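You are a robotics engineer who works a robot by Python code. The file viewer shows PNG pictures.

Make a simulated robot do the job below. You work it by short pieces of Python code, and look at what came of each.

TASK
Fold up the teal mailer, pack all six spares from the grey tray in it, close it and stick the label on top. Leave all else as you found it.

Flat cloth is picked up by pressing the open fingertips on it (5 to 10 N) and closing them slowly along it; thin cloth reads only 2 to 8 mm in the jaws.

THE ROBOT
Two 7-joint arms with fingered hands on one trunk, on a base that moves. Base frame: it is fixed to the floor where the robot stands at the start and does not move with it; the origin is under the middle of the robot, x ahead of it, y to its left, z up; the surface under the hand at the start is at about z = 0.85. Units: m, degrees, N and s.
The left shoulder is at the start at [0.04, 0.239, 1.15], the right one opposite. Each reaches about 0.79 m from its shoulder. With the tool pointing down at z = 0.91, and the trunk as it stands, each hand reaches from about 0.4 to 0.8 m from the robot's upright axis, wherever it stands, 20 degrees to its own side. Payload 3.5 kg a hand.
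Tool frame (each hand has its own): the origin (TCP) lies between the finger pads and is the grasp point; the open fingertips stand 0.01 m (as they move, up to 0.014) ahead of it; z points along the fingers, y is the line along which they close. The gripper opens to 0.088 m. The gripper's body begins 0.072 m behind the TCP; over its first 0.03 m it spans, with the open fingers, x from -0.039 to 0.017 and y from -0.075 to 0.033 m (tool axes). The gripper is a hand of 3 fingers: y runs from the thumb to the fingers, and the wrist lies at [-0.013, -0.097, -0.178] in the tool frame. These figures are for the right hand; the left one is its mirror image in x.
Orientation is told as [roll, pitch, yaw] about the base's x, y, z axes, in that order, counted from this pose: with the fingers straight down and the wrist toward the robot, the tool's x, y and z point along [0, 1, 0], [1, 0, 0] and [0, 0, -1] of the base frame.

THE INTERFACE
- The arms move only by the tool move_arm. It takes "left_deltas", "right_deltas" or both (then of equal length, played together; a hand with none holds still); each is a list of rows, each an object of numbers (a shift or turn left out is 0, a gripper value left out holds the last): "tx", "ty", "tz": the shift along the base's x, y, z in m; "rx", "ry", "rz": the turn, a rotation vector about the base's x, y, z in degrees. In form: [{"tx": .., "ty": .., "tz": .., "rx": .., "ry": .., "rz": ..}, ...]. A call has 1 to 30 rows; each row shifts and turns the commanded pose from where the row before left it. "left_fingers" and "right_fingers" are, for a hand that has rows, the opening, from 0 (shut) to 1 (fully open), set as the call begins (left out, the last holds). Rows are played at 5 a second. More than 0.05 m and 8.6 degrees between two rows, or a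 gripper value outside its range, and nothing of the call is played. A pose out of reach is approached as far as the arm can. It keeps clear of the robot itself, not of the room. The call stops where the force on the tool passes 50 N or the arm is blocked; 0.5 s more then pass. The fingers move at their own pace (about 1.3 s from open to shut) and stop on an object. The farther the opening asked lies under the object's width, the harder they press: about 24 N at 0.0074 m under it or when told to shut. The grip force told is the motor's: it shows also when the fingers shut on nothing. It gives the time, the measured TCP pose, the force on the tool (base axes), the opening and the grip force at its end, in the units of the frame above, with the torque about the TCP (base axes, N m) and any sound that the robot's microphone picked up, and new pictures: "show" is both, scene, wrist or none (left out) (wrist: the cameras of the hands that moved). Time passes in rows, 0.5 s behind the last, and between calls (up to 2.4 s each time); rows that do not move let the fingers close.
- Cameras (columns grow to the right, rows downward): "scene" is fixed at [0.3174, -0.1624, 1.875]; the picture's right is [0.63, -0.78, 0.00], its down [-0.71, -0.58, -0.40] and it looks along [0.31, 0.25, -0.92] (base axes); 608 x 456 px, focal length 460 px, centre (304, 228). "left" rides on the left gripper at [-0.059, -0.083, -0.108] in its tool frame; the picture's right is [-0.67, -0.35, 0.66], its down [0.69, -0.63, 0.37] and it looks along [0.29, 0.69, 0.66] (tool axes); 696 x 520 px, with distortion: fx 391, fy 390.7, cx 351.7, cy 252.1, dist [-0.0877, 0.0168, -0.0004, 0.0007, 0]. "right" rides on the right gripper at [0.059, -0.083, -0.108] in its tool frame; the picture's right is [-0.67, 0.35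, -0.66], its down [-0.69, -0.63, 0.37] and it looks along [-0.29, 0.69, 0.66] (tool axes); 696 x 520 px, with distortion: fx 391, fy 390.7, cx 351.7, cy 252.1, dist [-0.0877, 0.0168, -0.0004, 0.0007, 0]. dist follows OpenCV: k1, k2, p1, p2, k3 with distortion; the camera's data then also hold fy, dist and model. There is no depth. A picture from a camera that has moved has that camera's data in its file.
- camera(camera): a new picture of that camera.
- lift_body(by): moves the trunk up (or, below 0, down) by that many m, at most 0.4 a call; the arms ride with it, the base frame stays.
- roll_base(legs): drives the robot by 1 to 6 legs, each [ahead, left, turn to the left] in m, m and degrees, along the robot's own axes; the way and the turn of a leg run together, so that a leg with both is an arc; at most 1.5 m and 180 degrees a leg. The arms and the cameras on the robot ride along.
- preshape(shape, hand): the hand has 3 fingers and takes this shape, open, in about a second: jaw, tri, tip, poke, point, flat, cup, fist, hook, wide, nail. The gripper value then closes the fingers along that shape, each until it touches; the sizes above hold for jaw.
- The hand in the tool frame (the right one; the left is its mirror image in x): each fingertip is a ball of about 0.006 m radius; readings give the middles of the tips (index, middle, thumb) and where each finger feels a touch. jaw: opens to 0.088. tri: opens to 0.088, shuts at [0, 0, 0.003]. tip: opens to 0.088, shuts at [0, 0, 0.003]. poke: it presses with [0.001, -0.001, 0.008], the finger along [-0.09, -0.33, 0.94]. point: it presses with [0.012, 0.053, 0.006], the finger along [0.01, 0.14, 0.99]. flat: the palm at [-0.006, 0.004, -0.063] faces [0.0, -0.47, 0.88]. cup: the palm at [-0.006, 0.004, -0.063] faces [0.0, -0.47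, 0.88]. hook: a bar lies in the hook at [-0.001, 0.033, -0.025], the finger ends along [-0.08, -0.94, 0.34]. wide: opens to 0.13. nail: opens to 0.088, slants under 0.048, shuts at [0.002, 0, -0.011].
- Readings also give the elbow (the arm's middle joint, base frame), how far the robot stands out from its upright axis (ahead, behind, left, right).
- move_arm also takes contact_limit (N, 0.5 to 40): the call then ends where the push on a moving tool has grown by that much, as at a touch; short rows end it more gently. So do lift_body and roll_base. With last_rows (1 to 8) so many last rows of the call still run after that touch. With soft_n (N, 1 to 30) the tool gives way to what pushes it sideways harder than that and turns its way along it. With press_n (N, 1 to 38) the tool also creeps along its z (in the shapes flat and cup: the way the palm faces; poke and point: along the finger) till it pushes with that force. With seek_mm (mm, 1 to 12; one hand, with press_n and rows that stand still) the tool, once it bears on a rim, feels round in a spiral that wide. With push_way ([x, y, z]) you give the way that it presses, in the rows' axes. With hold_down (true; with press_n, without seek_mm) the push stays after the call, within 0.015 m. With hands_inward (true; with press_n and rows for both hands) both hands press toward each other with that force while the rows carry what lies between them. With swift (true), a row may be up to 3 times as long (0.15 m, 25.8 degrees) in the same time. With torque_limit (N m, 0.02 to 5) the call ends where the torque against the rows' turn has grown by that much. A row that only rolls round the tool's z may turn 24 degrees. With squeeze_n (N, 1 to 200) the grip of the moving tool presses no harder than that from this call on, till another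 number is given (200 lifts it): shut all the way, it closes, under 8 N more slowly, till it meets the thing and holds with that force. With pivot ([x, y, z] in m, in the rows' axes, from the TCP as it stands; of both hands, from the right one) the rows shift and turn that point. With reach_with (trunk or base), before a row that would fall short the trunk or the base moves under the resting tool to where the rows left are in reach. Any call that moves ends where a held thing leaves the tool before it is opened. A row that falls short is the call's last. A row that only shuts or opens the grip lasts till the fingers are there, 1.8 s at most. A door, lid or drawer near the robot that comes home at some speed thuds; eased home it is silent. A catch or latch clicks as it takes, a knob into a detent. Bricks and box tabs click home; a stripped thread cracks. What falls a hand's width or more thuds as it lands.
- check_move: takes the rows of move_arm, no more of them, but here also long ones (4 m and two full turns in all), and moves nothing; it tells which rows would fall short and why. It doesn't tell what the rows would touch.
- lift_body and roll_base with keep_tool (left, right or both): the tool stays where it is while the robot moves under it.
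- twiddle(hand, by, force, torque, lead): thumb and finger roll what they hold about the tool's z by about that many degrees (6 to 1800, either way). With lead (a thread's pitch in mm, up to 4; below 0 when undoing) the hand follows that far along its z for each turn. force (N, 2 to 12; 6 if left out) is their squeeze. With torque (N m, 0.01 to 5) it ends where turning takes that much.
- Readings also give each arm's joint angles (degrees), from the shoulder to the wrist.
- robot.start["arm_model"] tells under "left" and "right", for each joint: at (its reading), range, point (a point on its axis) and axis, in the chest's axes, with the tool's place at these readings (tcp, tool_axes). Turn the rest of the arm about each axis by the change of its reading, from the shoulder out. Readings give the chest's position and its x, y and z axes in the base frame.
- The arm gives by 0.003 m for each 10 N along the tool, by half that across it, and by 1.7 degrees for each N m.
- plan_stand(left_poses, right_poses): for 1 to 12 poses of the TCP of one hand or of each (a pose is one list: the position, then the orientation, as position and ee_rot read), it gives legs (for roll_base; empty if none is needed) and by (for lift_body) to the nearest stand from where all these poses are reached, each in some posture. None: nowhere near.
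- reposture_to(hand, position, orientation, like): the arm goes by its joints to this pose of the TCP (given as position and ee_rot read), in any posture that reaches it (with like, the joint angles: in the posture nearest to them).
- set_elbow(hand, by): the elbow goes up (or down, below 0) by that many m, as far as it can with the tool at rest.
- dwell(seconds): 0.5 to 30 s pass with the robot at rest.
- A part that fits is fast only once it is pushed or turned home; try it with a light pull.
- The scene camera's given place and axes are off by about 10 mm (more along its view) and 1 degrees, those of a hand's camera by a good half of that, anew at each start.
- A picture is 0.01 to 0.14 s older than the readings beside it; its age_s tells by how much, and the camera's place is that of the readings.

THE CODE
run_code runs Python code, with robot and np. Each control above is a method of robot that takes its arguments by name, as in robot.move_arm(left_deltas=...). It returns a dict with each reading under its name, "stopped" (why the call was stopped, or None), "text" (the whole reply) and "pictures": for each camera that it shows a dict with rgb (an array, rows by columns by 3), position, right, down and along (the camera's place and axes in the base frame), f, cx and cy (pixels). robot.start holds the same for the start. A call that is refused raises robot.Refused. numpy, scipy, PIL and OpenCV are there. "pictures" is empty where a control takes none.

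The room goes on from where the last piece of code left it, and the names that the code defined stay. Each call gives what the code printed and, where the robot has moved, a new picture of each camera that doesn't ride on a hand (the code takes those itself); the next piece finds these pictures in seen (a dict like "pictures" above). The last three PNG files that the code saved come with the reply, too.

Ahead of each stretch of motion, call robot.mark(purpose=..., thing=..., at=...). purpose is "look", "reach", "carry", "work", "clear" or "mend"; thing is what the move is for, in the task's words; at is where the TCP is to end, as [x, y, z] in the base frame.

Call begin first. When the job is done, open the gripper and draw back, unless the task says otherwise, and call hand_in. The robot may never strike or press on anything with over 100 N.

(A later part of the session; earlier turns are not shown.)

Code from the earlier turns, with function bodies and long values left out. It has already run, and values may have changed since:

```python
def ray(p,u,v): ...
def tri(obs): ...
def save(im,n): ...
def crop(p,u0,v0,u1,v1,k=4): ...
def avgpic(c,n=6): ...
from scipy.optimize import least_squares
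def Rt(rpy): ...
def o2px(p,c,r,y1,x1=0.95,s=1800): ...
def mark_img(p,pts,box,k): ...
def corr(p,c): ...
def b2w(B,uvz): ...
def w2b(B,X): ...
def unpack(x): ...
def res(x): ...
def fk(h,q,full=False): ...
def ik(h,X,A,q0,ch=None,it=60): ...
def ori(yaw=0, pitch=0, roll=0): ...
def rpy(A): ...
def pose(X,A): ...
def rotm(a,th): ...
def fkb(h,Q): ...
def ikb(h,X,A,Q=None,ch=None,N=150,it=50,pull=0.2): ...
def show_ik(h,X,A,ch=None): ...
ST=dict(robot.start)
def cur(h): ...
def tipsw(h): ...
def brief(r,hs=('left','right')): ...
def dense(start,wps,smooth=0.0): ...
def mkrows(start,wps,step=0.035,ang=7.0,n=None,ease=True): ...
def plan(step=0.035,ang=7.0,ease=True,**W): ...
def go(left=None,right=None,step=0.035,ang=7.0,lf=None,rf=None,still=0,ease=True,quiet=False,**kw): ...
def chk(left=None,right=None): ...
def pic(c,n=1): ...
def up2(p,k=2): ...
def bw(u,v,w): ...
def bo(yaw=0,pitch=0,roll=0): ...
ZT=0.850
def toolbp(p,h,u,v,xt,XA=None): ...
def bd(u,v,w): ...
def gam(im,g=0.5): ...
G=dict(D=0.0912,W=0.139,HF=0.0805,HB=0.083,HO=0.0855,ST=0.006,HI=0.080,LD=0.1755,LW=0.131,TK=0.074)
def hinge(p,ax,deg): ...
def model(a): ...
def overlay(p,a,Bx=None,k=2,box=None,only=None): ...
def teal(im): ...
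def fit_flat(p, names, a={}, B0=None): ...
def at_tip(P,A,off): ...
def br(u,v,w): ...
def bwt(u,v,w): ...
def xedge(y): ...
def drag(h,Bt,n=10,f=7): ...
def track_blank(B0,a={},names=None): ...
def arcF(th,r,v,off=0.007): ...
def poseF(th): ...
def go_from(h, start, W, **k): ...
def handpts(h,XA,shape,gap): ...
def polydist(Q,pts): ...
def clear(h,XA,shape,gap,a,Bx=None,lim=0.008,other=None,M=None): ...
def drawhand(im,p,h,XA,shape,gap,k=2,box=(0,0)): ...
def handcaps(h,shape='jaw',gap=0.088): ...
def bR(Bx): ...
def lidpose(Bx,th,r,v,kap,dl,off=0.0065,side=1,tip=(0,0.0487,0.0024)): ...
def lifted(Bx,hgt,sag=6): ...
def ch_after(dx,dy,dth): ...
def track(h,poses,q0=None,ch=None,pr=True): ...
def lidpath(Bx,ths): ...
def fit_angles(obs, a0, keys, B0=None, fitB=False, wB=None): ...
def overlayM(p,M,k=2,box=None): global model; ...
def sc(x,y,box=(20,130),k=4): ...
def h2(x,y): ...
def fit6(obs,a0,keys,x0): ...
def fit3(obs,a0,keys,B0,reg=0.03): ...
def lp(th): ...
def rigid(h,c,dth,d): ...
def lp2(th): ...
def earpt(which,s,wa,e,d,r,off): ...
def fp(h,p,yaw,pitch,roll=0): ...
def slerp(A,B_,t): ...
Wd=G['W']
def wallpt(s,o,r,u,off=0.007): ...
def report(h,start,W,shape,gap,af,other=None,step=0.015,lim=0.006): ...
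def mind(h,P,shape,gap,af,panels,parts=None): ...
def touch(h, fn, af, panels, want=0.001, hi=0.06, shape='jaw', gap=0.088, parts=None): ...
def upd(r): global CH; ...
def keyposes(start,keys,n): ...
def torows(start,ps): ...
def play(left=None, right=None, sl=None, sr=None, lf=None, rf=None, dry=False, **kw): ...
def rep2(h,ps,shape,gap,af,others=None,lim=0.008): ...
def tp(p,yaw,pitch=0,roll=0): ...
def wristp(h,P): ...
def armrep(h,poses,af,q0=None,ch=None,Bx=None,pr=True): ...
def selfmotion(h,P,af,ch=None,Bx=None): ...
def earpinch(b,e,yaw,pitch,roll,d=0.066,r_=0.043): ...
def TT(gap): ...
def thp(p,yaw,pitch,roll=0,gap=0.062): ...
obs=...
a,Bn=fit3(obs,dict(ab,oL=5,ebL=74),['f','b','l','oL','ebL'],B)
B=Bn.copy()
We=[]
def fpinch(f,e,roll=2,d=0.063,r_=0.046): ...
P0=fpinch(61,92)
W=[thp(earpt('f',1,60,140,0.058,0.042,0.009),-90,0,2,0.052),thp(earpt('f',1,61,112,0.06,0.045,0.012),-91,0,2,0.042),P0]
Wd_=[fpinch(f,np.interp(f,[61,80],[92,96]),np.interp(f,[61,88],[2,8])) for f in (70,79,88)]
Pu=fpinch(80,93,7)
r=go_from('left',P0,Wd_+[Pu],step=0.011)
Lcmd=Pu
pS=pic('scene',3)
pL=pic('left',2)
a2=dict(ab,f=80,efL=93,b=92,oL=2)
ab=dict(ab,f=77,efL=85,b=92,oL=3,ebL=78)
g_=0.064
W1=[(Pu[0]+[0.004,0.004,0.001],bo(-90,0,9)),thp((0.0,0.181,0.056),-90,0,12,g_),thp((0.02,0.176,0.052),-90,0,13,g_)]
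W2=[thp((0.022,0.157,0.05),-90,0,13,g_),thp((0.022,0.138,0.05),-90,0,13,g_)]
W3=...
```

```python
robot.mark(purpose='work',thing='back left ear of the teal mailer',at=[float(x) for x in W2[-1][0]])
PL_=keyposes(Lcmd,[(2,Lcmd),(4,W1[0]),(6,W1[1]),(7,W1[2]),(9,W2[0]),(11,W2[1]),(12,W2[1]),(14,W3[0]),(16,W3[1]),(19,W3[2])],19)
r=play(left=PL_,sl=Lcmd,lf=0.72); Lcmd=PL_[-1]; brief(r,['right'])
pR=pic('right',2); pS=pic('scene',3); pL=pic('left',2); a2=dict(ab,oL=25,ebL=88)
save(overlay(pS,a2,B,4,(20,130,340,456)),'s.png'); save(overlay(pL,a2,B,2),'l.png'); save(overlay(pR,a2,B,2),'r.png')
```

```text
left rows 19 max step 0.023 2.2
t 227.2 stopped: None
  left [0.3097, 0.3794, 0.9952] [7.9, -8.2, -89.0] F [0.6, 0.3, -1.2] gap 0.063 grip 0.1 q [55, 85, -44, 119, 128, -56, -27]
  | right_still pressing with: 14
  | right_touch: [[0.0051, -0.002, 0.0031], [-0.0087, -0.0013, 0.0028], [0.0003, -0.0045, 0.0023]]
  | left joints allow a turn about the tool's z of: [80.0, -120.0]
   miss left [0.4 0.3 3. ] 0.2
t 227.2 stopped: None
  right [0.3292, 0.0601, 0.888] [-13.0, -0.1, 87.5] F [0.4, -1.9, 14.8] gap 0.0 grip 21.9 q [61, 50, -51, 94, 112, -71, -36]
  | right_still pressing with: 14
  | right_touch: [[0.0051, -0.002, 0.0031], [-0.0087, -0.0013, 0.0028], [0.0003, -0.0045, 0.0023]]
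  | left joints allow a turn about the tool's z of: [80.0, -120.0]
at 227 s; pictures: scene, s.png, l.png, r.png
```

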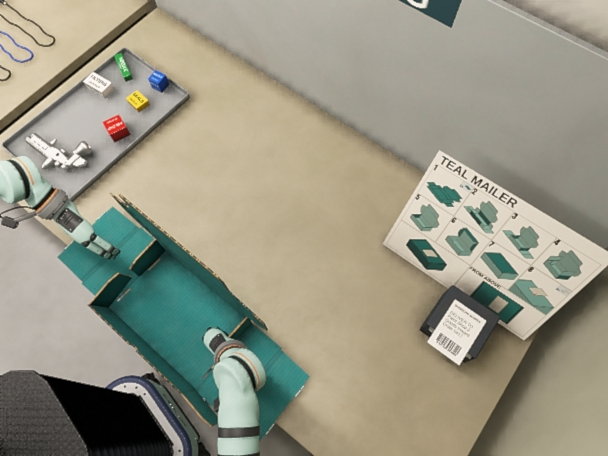

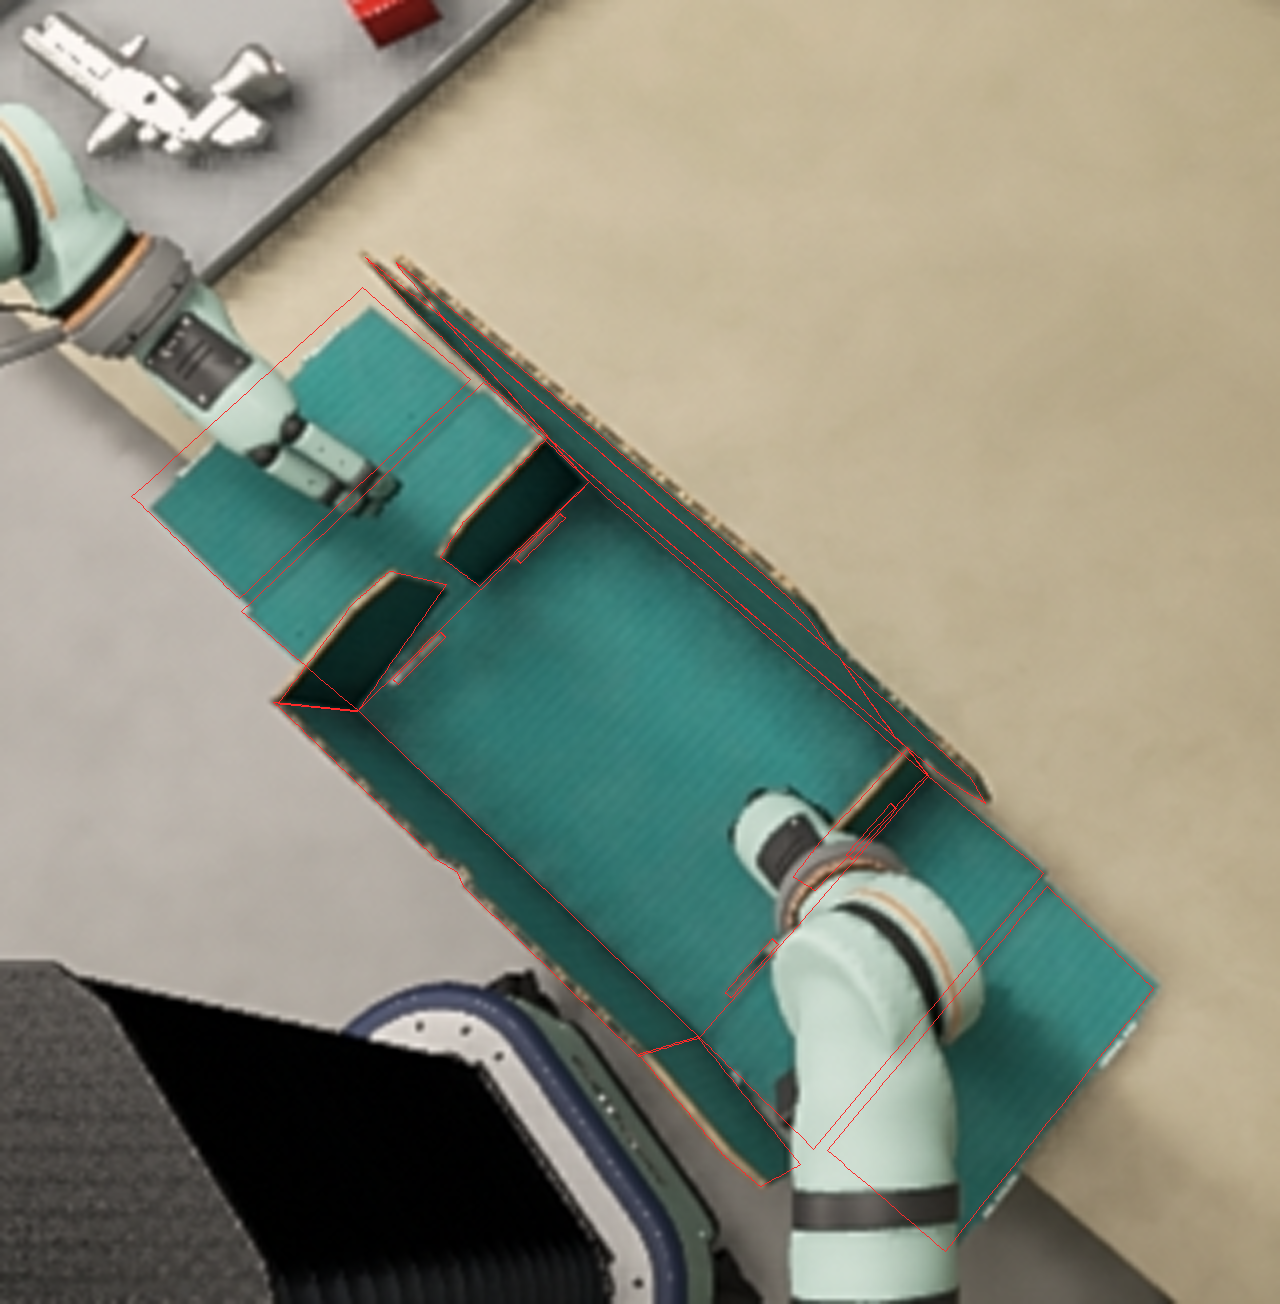

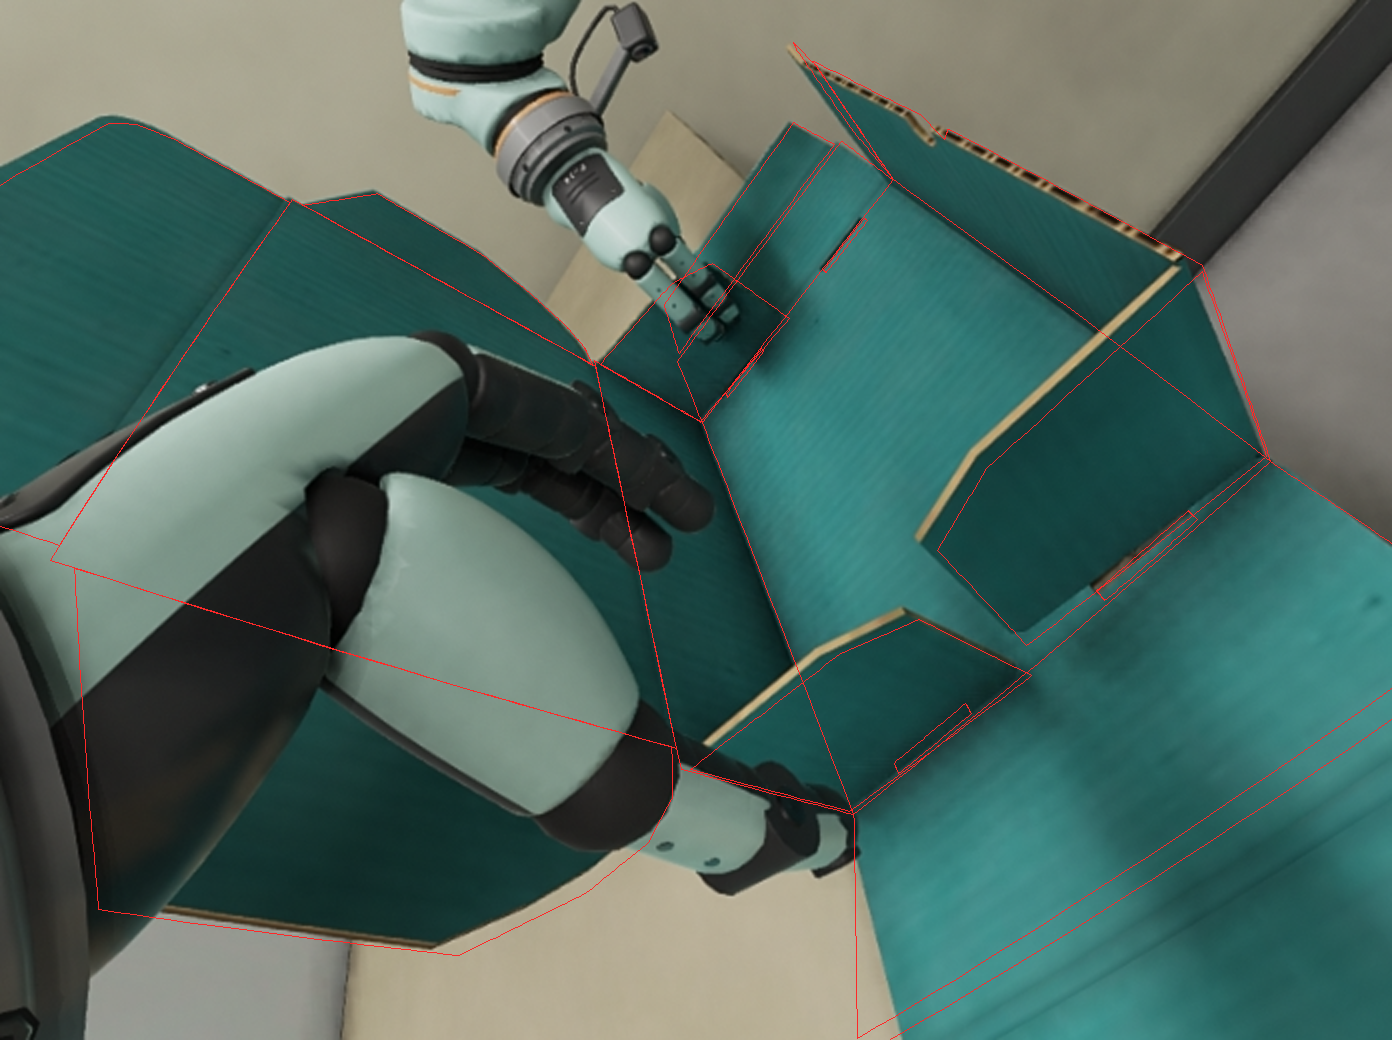

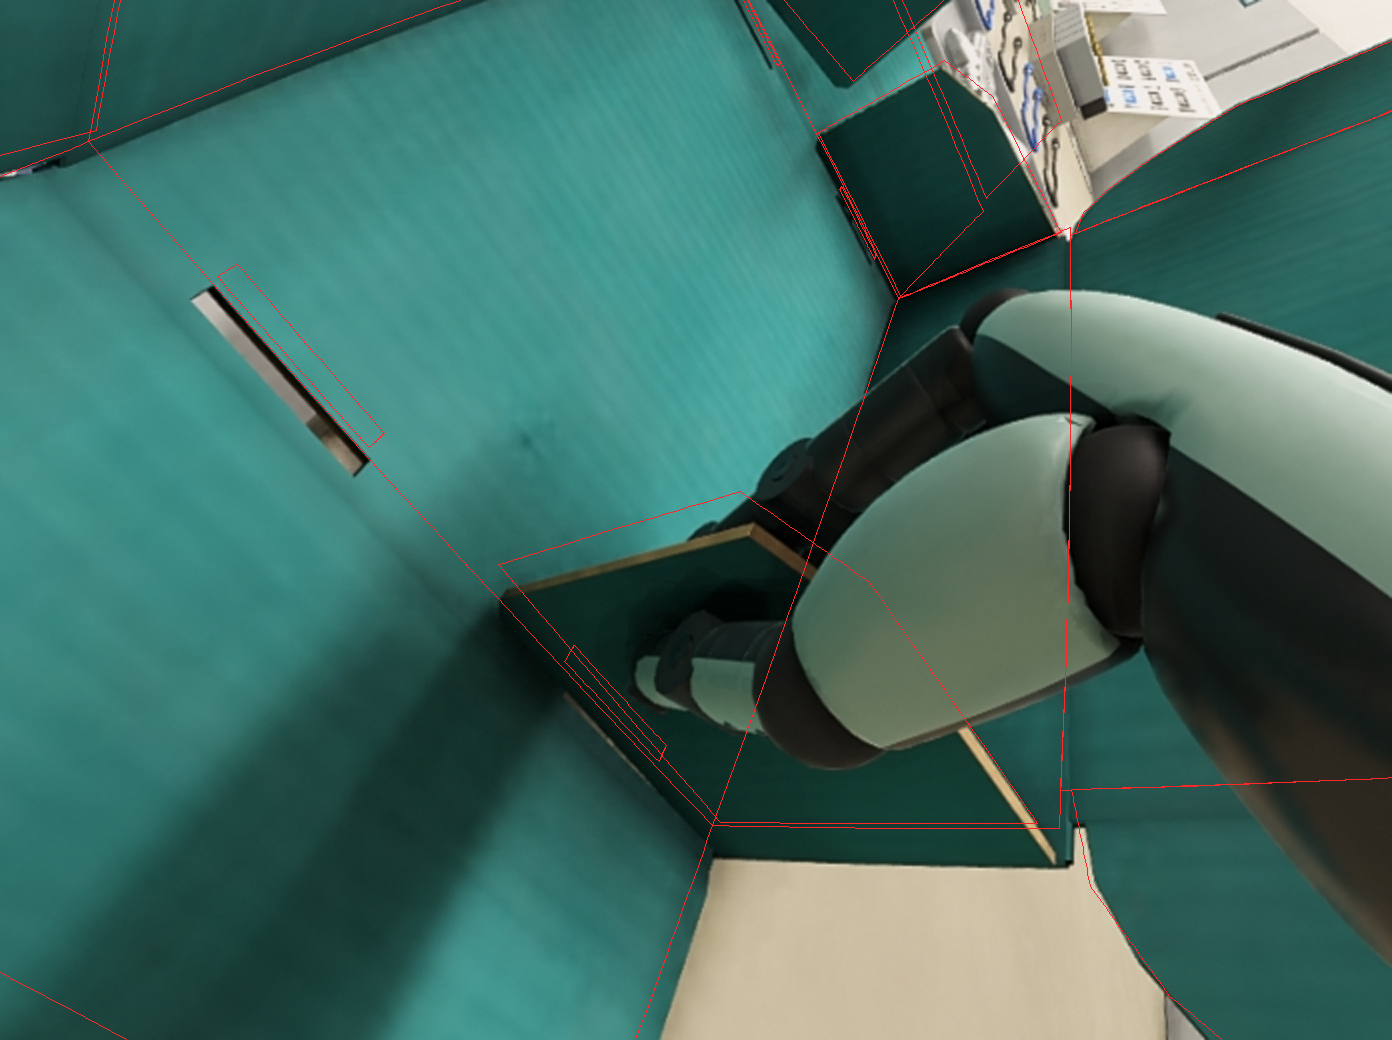

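```python
obs=[(pL,'front',5,h2(1184,262)),(pL,'base',3,h2(1266,458)),(pL,'base',2,h2(853,812)),(pL,'iR',1,h2(791,122)),(pL,'dR',5,h2(375,190)),(pL,'dL',4,h2(433,945)),(pL,'efL',2,h2(920,538)),(pL,'ebL',2,h2(903,608)),(pS,'iR',2,sc(1156,988)),(pS,'iL',2,sc(372,307)),(pS,'iL',1,sc(151,511)),(pS,'dL',5,sc(363,253))]
a,Bn=fit3(obs,dict(ab,oL=10,ebL=89,efL=87),['f','b','l','oL','ebL','efL'],B)
B=Bn.copy(); ab=dict(a)
HO,STp,HI=G['HO'],G['ST'],G['HI']
def wall2d(o,ph):
    # (outward v, w) of crease, inner root, direction and outer normal of outer and inner wall
    o_,m_,i_=np.radians([o,o+ph/2,o+ph]); c=np.array([Wd,0.0015]); t=c+HO*np.array([np.cos(o_),np.sin(o_)]); rt=t+STp*np.array([np.cos(m_),np.sin(m_)])
    return c,np.array([np.cos(o_),np.sin(o_)]),np.array([np.sin(o_),-np.cos(o_)]),rt,np.array([np.cos(i_),np.sin(i_)]),np.array([np.sin(i_),-np.cos(i_)])
def segd(p,a_,d_,n_,L):
    s=(p-a_)@d_; n=(p-a_)@n_; ex=np.maximum(0,np.maximum(s-L,-s)); return np.where(ex>0,np.hypot(ex,n),n),s
def contacts(h,P,gap,o,ph):
    s=1 if h=='left' else -1
    N,Pp,Rr=handpts(h,P,'jaw',gap); Q=w2b(B,Pp); p=np.c_[s*Q[:,1],Q[:,2]-ZT]; c,do,no,rt,di,ni=wall2d(o,ph)
    f=np.isin(N,['itip','idx','mtip','mid']); t=np.isin(N,['ttip','thm'])
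    d1,s1=segd(p[f],rt,di,ni,HI+0.002); d1=d1-Rr[f]-0.001; i=d1.argmin()
    d2,s2=segd(p[t],c,do,no,HO+0.002); d2=d2-Rr[t]-0.001; j=d2.argmin()
    return d1[i],s1[i],d2[j],s2[j]
def hp(h,u,v,w,pitch,yaw=85,roll=6):
    s=1 if h=='left' else -1
    return (bw(u,s*v,w),bo(-s*yaw,pitch,s*roll))
def FTg(gap): return np.array([0,gap/2+0.006,0.0025])
def solve_f(h,u,o,ph,L,pitch,gap,yaw=85,roll=6):
    s=1 if h=='left' else -1; c,do,no,rt,di,ni=wall2d(o,ph); A=bo(-s*yaw,pitch,s*roll)
    for off in np.arange(0.05,-0.01,-0.0005):
        p=rt+L*di+off*ni; P=at_tip(bw(u,s*p[0],p[1]),A,FTg(gap))
        if contacts(h,P,gap,o,ph)[0]<=0: break
    return P
def solve_2(h,u,o,ph,rT,gap,p0,yaw=85,roll=6):
    s=1 if h=='left' else -1; c,do,no,rt,di,ni=wall2d(o,ph)
    def mk(x): p=c+rT*do+x[0]*no; return at_tip(bw(u,s*p[0],p[1]),bo(-s*yaw,x[1],s*roll),TT(gap))
    sol=least_squares(lambda x:np.array(contacts(h,mk(x),gap,o,ph))[[0,2]]*1000,[0.008,p0],x_scale=[0.001,1],diff_step=None)
    return mk(sol.x),sol.x[1]
g_=0.064; path=[]
for o,ph,L,pit,u in ((12,5,0.052,-52,-0.066),(25,8,0.05,-52,-0.066),(40,13,0.047,-50,-0.06),(54,19,0.045,-47,-0.04),(64,28,0.045,-46,-0.015),(66,48,0.047,-48,0.005),(64,68,0.048,-50,0.01)):
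    P=solve_f('left',u,o,ph,L,pit,g_,yaw=np.interp(o+ph,[20,130],[80,85])); path.append(P); c_=contacts('left',P,g_,o,ph)
    print(o,ph,(w2b(B,P[0])-[0,0,ZT]).round(3),np.round(np.array(c_)*1000),{k:v for k,v in clear('left',P,'jaw',g_,dict(ab,oL=o,sL=ph/2,iL=ph/2),lim=0.01).items() if not k.endswith('iL')})
p0=-55
for o,ph,rT in ((68,84,0.056),(78,90,0.058),(88,96,0.06),(90,115,0.058),(90,132,0.052),(90,145,0.048)):
    P,p0=solve_2('left',0.01,o,ph,rT,g_,p0); path.append(P); c_=contacts('left',P,g_,o,ph)
    print(o,ph,round(p0),(w2b(B,P[0])-[0,0,ZT]).round(3),np.round(np.array(c_)*1000),clear('left',P,'jaw',g_,dict(ab,oL=o,sL=ph/2,iL=ph/2),lim=0.006,other=('right',cur('right'),'jaw',0.002)))
for gap,ph,rT in ((0.064,132,0.052),(0.05,143,0.05),(0.036,154,0.048),(0.022,165,0.046),(0.008,178,0.044)):
    P,p0=solve_2('left',0.01,90,ph,rT,gap,0); c_=contacts('left',P,gap,90,ph)
    print('close',gap,ph,round(p0),(w2b(B,P[0])-[0,0,ZT]).round(3),np.round(np.array(c_)*1000),clear('left',P,'jaw',gap,dict(ab,oL=90,sL=ph/2,iL=ph/2),lim=0.004))
q=armrep('left',path,dict(ab,oL=60))
```

```text
[0.3052 0.1945] -0.68 {'f': 79.0, 'b': 89.6, 'l': 2.2, 'efL': 89.7, 'efR': -6.8, 'ebL': 89.4, 'oL': 9.8, 'sL': 3, 'iL': 3, 'ebR': 93} res [0.7 0.4 0.4 0.2 1.  3.2 0.3 0.4 0.2 0.1 0.6 1.4]
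12 5 [-0.071  0.313 -0.024] [ -0.  80. 125. 179.] {'flange/table': 5, 'mtip/table': 2, 'wrist/table': 2}
25 8 [-0.07   0.302  0.019] [ -0.  83. 109. 161.] {}
40 13 [-0.064  0.274  0.063] [ -0.  83.  86. 140.] {}
54 19 [-0.044  0.24   0.091] [ -0.  59.  67. 122.] {}
64 28 [-0.019  0.212  0.104] [ -0.  45.  52. 109.] {}
66 48 [0.002 0.188 0.105] [-0. 47. 30. 97.] {}
64 68 [0.007 0.175 0.097] [-0. 48. 17. 84.] {}
68 84 -60 [0.011 0.15  0.084] [-0. 50.  0. 56.] {'ttip/oL': 1, 'itip/iL': 1, 'mtip/iL': 2}
78 90 -43 [0.012 0.132 0.084] [-0. 54. -0. 58.] {'thm/oL': 6, 'ttip/oL': 1, 'itip/iL': 1, 'mtip/iL': 2}
88 96 -26 [0.013 0.115 0.08 ] [ 0. 57.  0. 60.] {'ttip/ebL': 3, 'thm/oL': 4, 'ttip/oL': 1, 'itip/iL': 1, 'mtip/iL': 1}
90 115 -8 [0.013 0.112 0.067] [-0. 62.  0. 77.] {'thm/ebL': 5, 'ttip/ebL': 3, 'thm/oL': 1, 'ttip/oL': 3, 'itip/iL': 1, 'mtip/iL': 1}
90 132 1 [0.013 0.119 0.055] [-0. 63. -0. 97.] {'thm/oL': 2, 'thm/iL': 5, 'itip/iL': 1, 'mtip/iL': 1}
90 145 7 [0.013 0.127 0.047] [-0. 65.  0. 96.] {'thm/oL': 2, 'thm/iL': 6, 'itip/iL': 2, 'mtip/iL': 1}
close 0.064 132 1 [0.013 0.119 0.055] [-0. 63. -0. 97.] {'thm/oL': 2, 'itip/iL': 1, 'mtip/iL': 1}
close 0.05 143 3 [0.012 0.124 0.052] [-0. 56.  0. 95.] {'thm/oL': 2, 'itip/iL': 2, 'mtip/iL': 1}
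close 0.036 154 3 [0.012 0.128 0.05 ] [ 0. 50.  0. 93.] {'thm/oL': 2, 'itip/iL': 2, 'mtip/iL': 1}
close 0.022 165 3 [0.011 0.131 0.049] [-0. 45. -0. 91.] {'thm/ebL': 3, 'ttip/ebL': 2, 'thm/oL': 2, 'ttip/oL': 2, 'itip/iL': 2, 'mtip/iL': 1}
close 0.008 178 -2 [0.011 0.135 0.048] [-1. 41. -1. 44.] {'ttip/ebL': 0, 'ttip/oL': 0, 'itip/iL': 1, 'mtip/iL': 0}
   [0.238 0.508 0.826] [ -8  40  11  90 161 -92 -74] err 0.0 mar 3 elb [-0.08  0.68  0.92] iL 280 table 9
   [0.238 0.497 0.869] [ -8  35  19  99 155 -95 -61] err 0.0 mar 9 elb [-0.08  0.66  0.91] iL 255 table 28
   [0.244 0.469 0.913] [ -5  34  22 108 148 -92 -51] err 0.0 mar 16 elb [-0.07  0.66  0.9 ] iL 213 table 67
   [0.264 0.435 0.941] [  2  34  19 113 140 -88 -42] err 0.0 mar 24 elb [-0.04  0.65  0.9 ] iL 173 table 96
   [0.289 0.406 0.954] [  9  34  16 112 135 -87 -38] err 0.0 mar 29 elb [-0.    0.64  0.9 ] iL 143 table 98
   [0.309 0.383 0.955] [ 14  31  13 108 133 -87 -38] err 0.0 mar 31 elb [0.02 0.62 0.89] iL 122 table 84
   [0.315 0.369 0.947] [ 15  28  13 105 133 -88 -40] err 0.0 mar 31 elb [0.03 0.6  0.89] iL 112 table 70
   [0.318 0.344 0.934] [ 15  19  13 100 136 -89 -48] err 0.0 mar 28 elb [0.02 0.56 0.87] iL 104 table 32
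   [0.319 0.326 0.934] [ 19  25   7 108 120 -86 -35] err 0.0 mar 36 elb [0.04 0.58 0.88] iL 62 table 73
   [0.319 0.31  0.93 ] [ 25  33  -2 112 107 -88 -19] err 0.0 mar 32 elb [0.08 0.6  0.91] iL 31 table 99
   [0.32  0.306 0.917] [ 35  39 -14 113 101 -95  -4] err 0.0 mar 31 elb [0.13 0.61 0.95] iL 25 table 112
   [0.32  0.313 0.905] [  39   42  -20  112  100 -100    2] err 0.0 mar 32 elb [0.14 0.61 0.97] iL 23 table 117
   [0.32  0.321 0.897] [  42   44  -25  111  100 -103    5] err 0.0 mar 33 elb [0.15 0.61 0.98] iL 21 table 121
at 227 s; pictures: none, as the robot has not moved
```

```python
path=[]
for o,ph,L,pit,u,yaw in ((11,4,0.054,-48,-0.071,76),(25,8,0.051,-49,-0.07,76),(40,13,0.048,-48,-0.062,78),(54,19,0.046,-46,-0.04,81)):
    P=solve_f('left',u,o,ph,L,pit,g_,yaw=yaw); path.append(P)
    print(o,ph,(w2b(B,P[0])-[0,0,ZT]).round(3),{k:v for k,v in clear('left',P,'jaw',g_,dict(ab,oL=o,sL=ph/2,iL=ph/2),lim=0.015).items() if not k.endswith('iL')})
p1=w2b(B,path[0][0])-[0,0,ZT]
Wa=[hp('left',-0.035,0.28,0.115,-19,83,7),hp('left',-0.07,0.35,0.065,-33,79),hp('left',-0.084,0.362,0.01,-44,76),hp('left',p1[0]-0.007,p1[1]+0.03,p1[2]-0.003,-48,76),hp('left',p1[0],p1[1],p1[2]-0.005,-48,76)]
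report('left',Lcmd,Wa,'jaw',g_,dict(ab,sL=2,iL=2),lim=0.015,step=0.008)
chk(left=Wa+path[1:])
```

```text
11 4 [-0.078  0.317 -0.028] {'mid/table': 11, 'mtip/table': 6}
25 8 [-0.077  0.304  0.02 ] {}
40 13 [-0.068  0.275  0.064] {}
54 19 [-0.045  0.241  0.092] {}
  rows 42 {'mtip/table': (6, 41), 'mid/table': (8, 41), 'mid/iL': (2, 41), 'idx/iL': (12, 41)}
every row is in reach
left fingertips at the last pose, as now bent (base frame): [[0.262, 0.407, 0.965], [0.276, 0.409, 0.967], [0.26, 0.46, 0.912]]
at 227 s; pictures: scene
```

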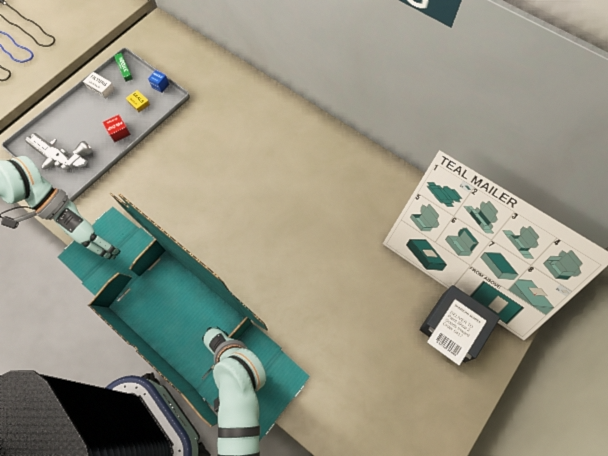

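```python
robot.mark(purpose='reach',thing='left side wall of the teal mailer',at=[float(x) for x in Wa[-1][0]])
r=go_from('left',Lcmd,Wa,step=0.028); Lcmd=Wa[-1]
if not r['stopped'] and np.linalg.norm(cur('left')[0]-Lcmd[0])<0.006 and np.linalg.norm(ST['left_force'])<2.5:
    robot.mark(purpose='work',thing='left side wall of the teal mailer',at=[float(x) for x in path[-1][0]])
    r=go_from('left',Lcmd,path[1:],step=0.02); Lcmd=path[-1]; brief(r,['right'])
pR=pic('right',2); pS=pic('scene',3); pL=pic('left',2); a2=dict(ab,oL=54,sL=9.5,iL=9.5)
save(overlay(pS,a2,B,4,(20,130,340,456)),'s.png'); save(overlay(pL,a2,B,2),'l.png'); save(overlay(pR,a2,B,2),'r.png')
```

```text
t 230.4 stopped: None
  left [0.2309, 0.513, 0.8151] [5.9, -48.2, -76.7] F [-0.4, 0.0, -0.4] gap 0.063 grip 0.0 q [-12, 38, 14, 95, 153, -86, -74]
  | right_still pressing with: 14
  | right_touch: [[0.0045, -0.002, 0.0029], [-0.0094, -0.0018, 0.0032], [0.0001, -0.0051, 0.0015]]
  | left joints allow a turn about the tool's z of: [180.0, -70.0]
   miss [-0.2  1.1 -2.2]
t 232.5 stopped: None
  left [0.2636, 0.4349, 0.9434] [5.3, -45.9, -81.3] F [-0.7, 1.6, 0.0] gap 0.0626 grip 0.0 q [-3, 49, 12, 115, 144, -70, -54]
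  | left_touch: [-, [0.0078, 0.0509, -0.0047], -]
  | right_still pressing with: 14
  | right_touch: [[0.0044, -0.0023, 0.0024], [-0.009, -0.0012, 0.0028], [0.0, -0.0046, 0.002]]
  | left joints allow a turn about the tool's z of: [210.0, -50.0]
   miss [ 0.2 -0.9  1.3]
t 232.5 stopped: None
  right [0.3294, 0.0604, 0.8877] [-13.0, -0.1, 87.6] F [0.4, -1.6, 13.4] gap 0.0 grip 22.2 q [61, 50, -51, 94, 112, -71, -36]
  | left_touch: [-, [0.0078, 0.0509, -0.0047], -]
  | right_still pressing with: 14
  | right_touch: [[0.0044, -0.0023, 0.0024], [-0.009, -0.0012, 0.0028], [0.0, -0.0046, 0.002]]
  | left joints allow a turn about the tool's z of: [210.0, -50.0]
at 233 s; pictures: scene, s.png, l.png, r.png
```

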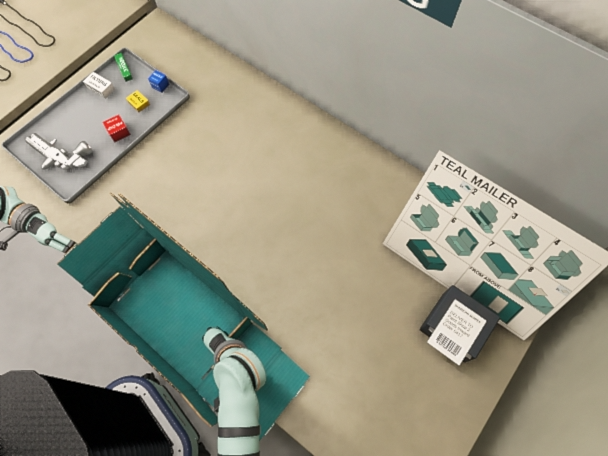

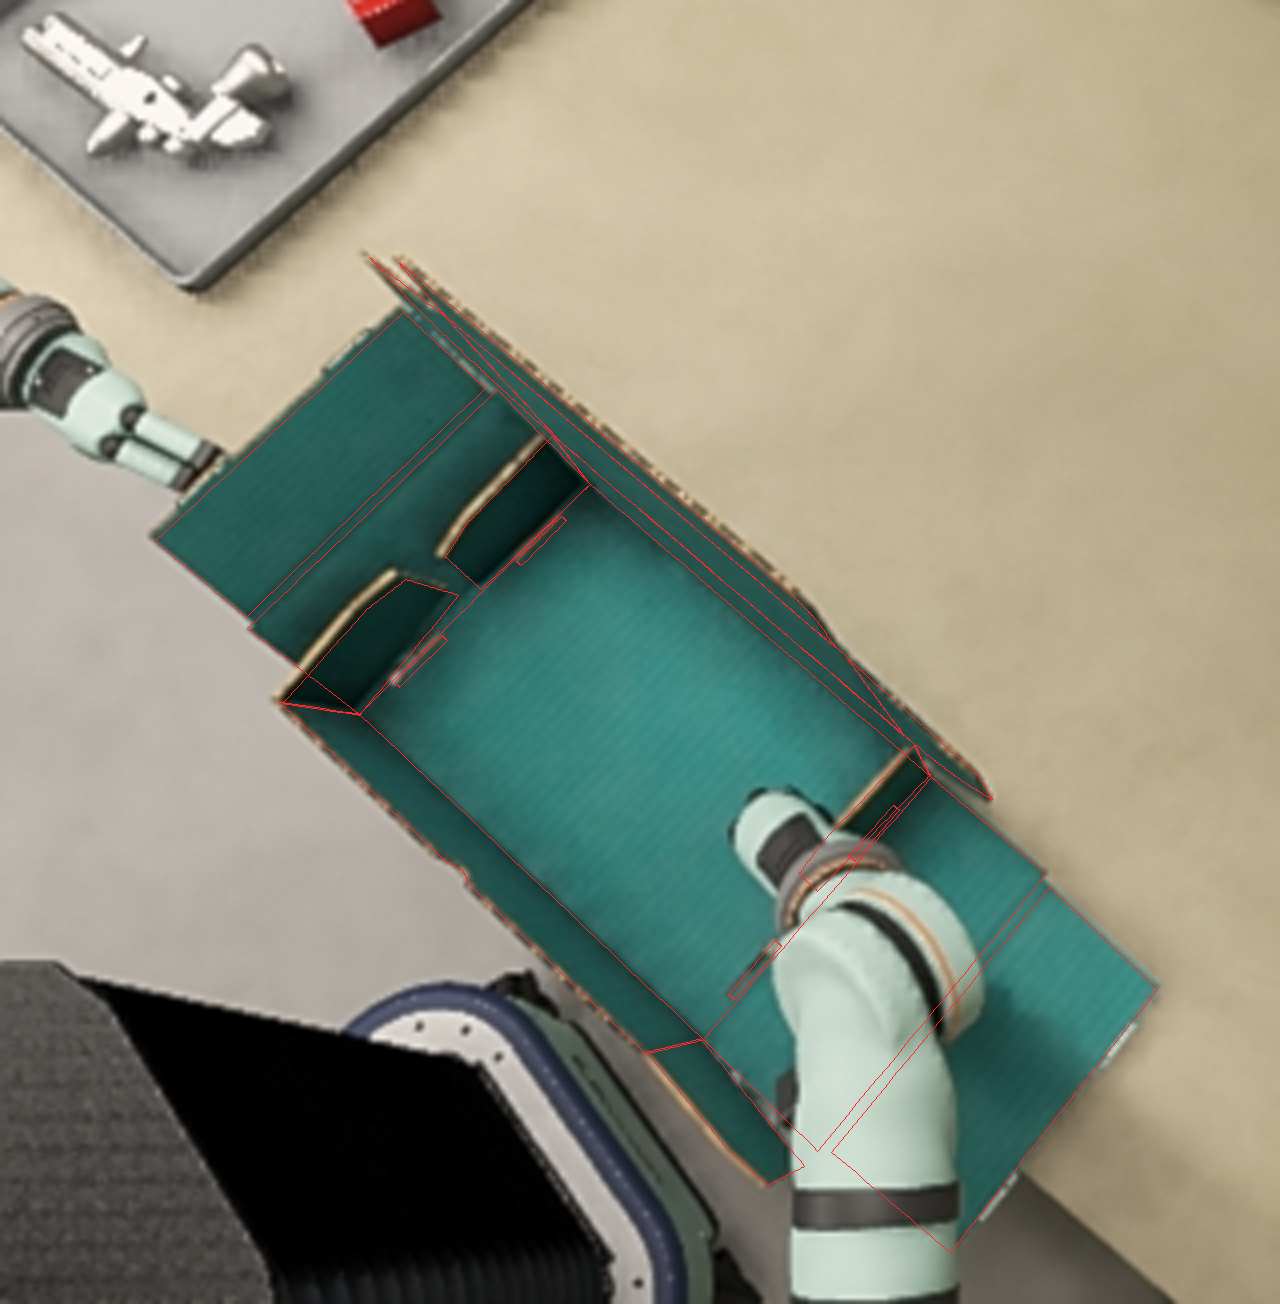

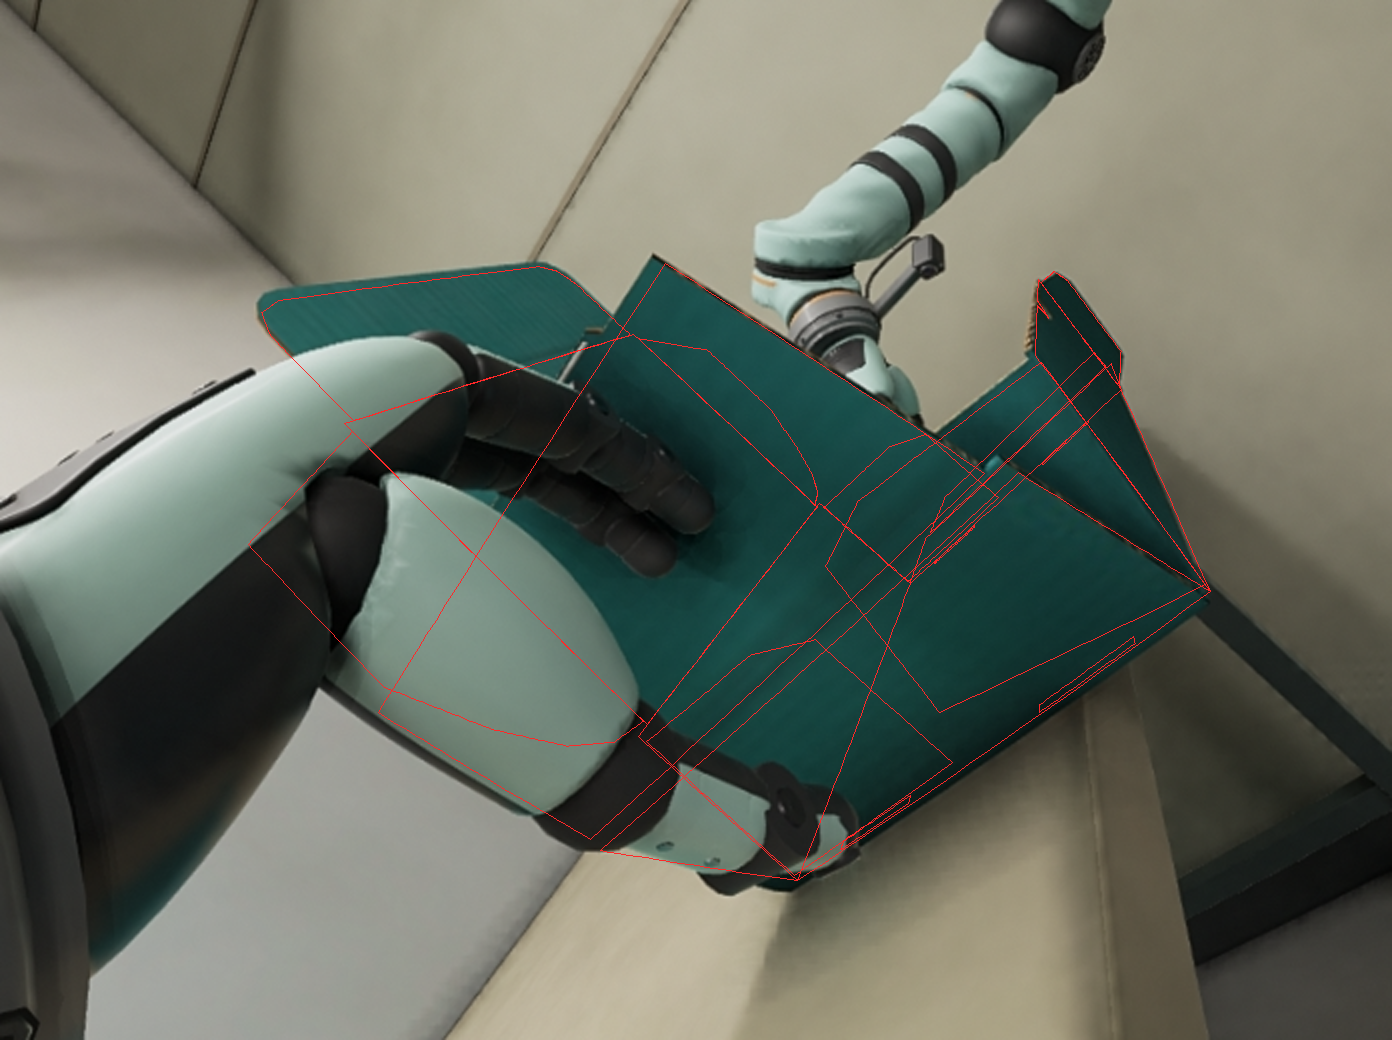

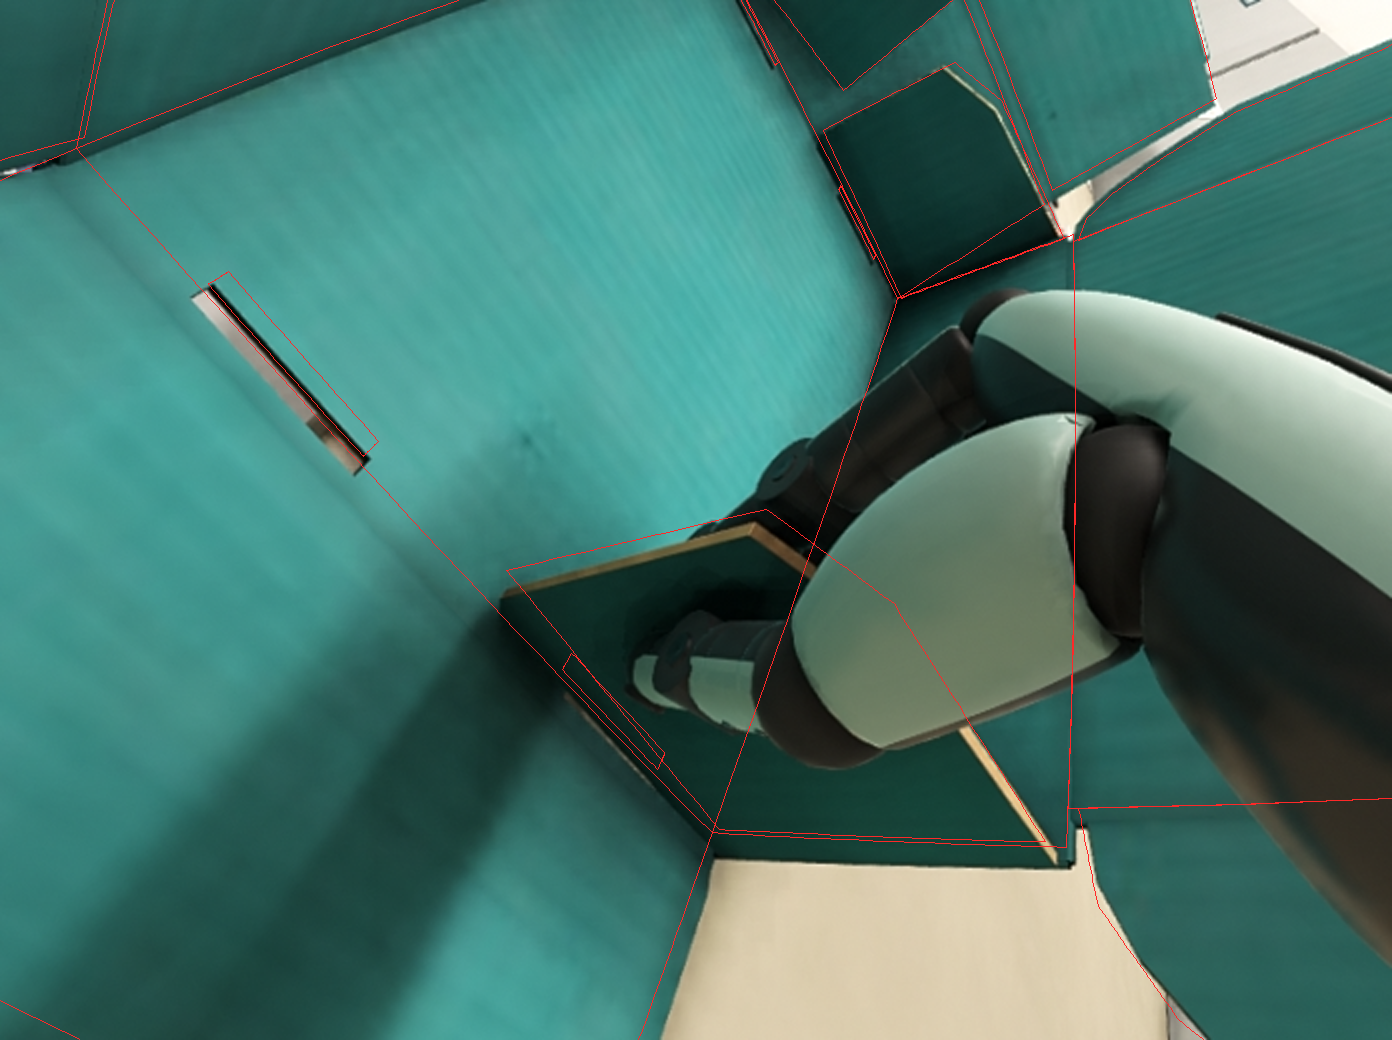

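```python
pR4=pic('right',4); pS6=pic('scene',6)
save(gam(crop(pR4,500,0,696,140,7),0.7),'r.png'); save(gam(crop(pS6,100,185,170,245,16),0.7),'s.png')
T=tri([(pR4,*h2(1218,104)),(pS6,*sc(403,310))]); print(T)
```

```text
(array([0.39367717, 0.40884557, 1.00269053]), [np.float64(0.0012111271583035569), np.float64(0.0012111271583035632)])
at 233 s; pictures: r.png, s.png
```

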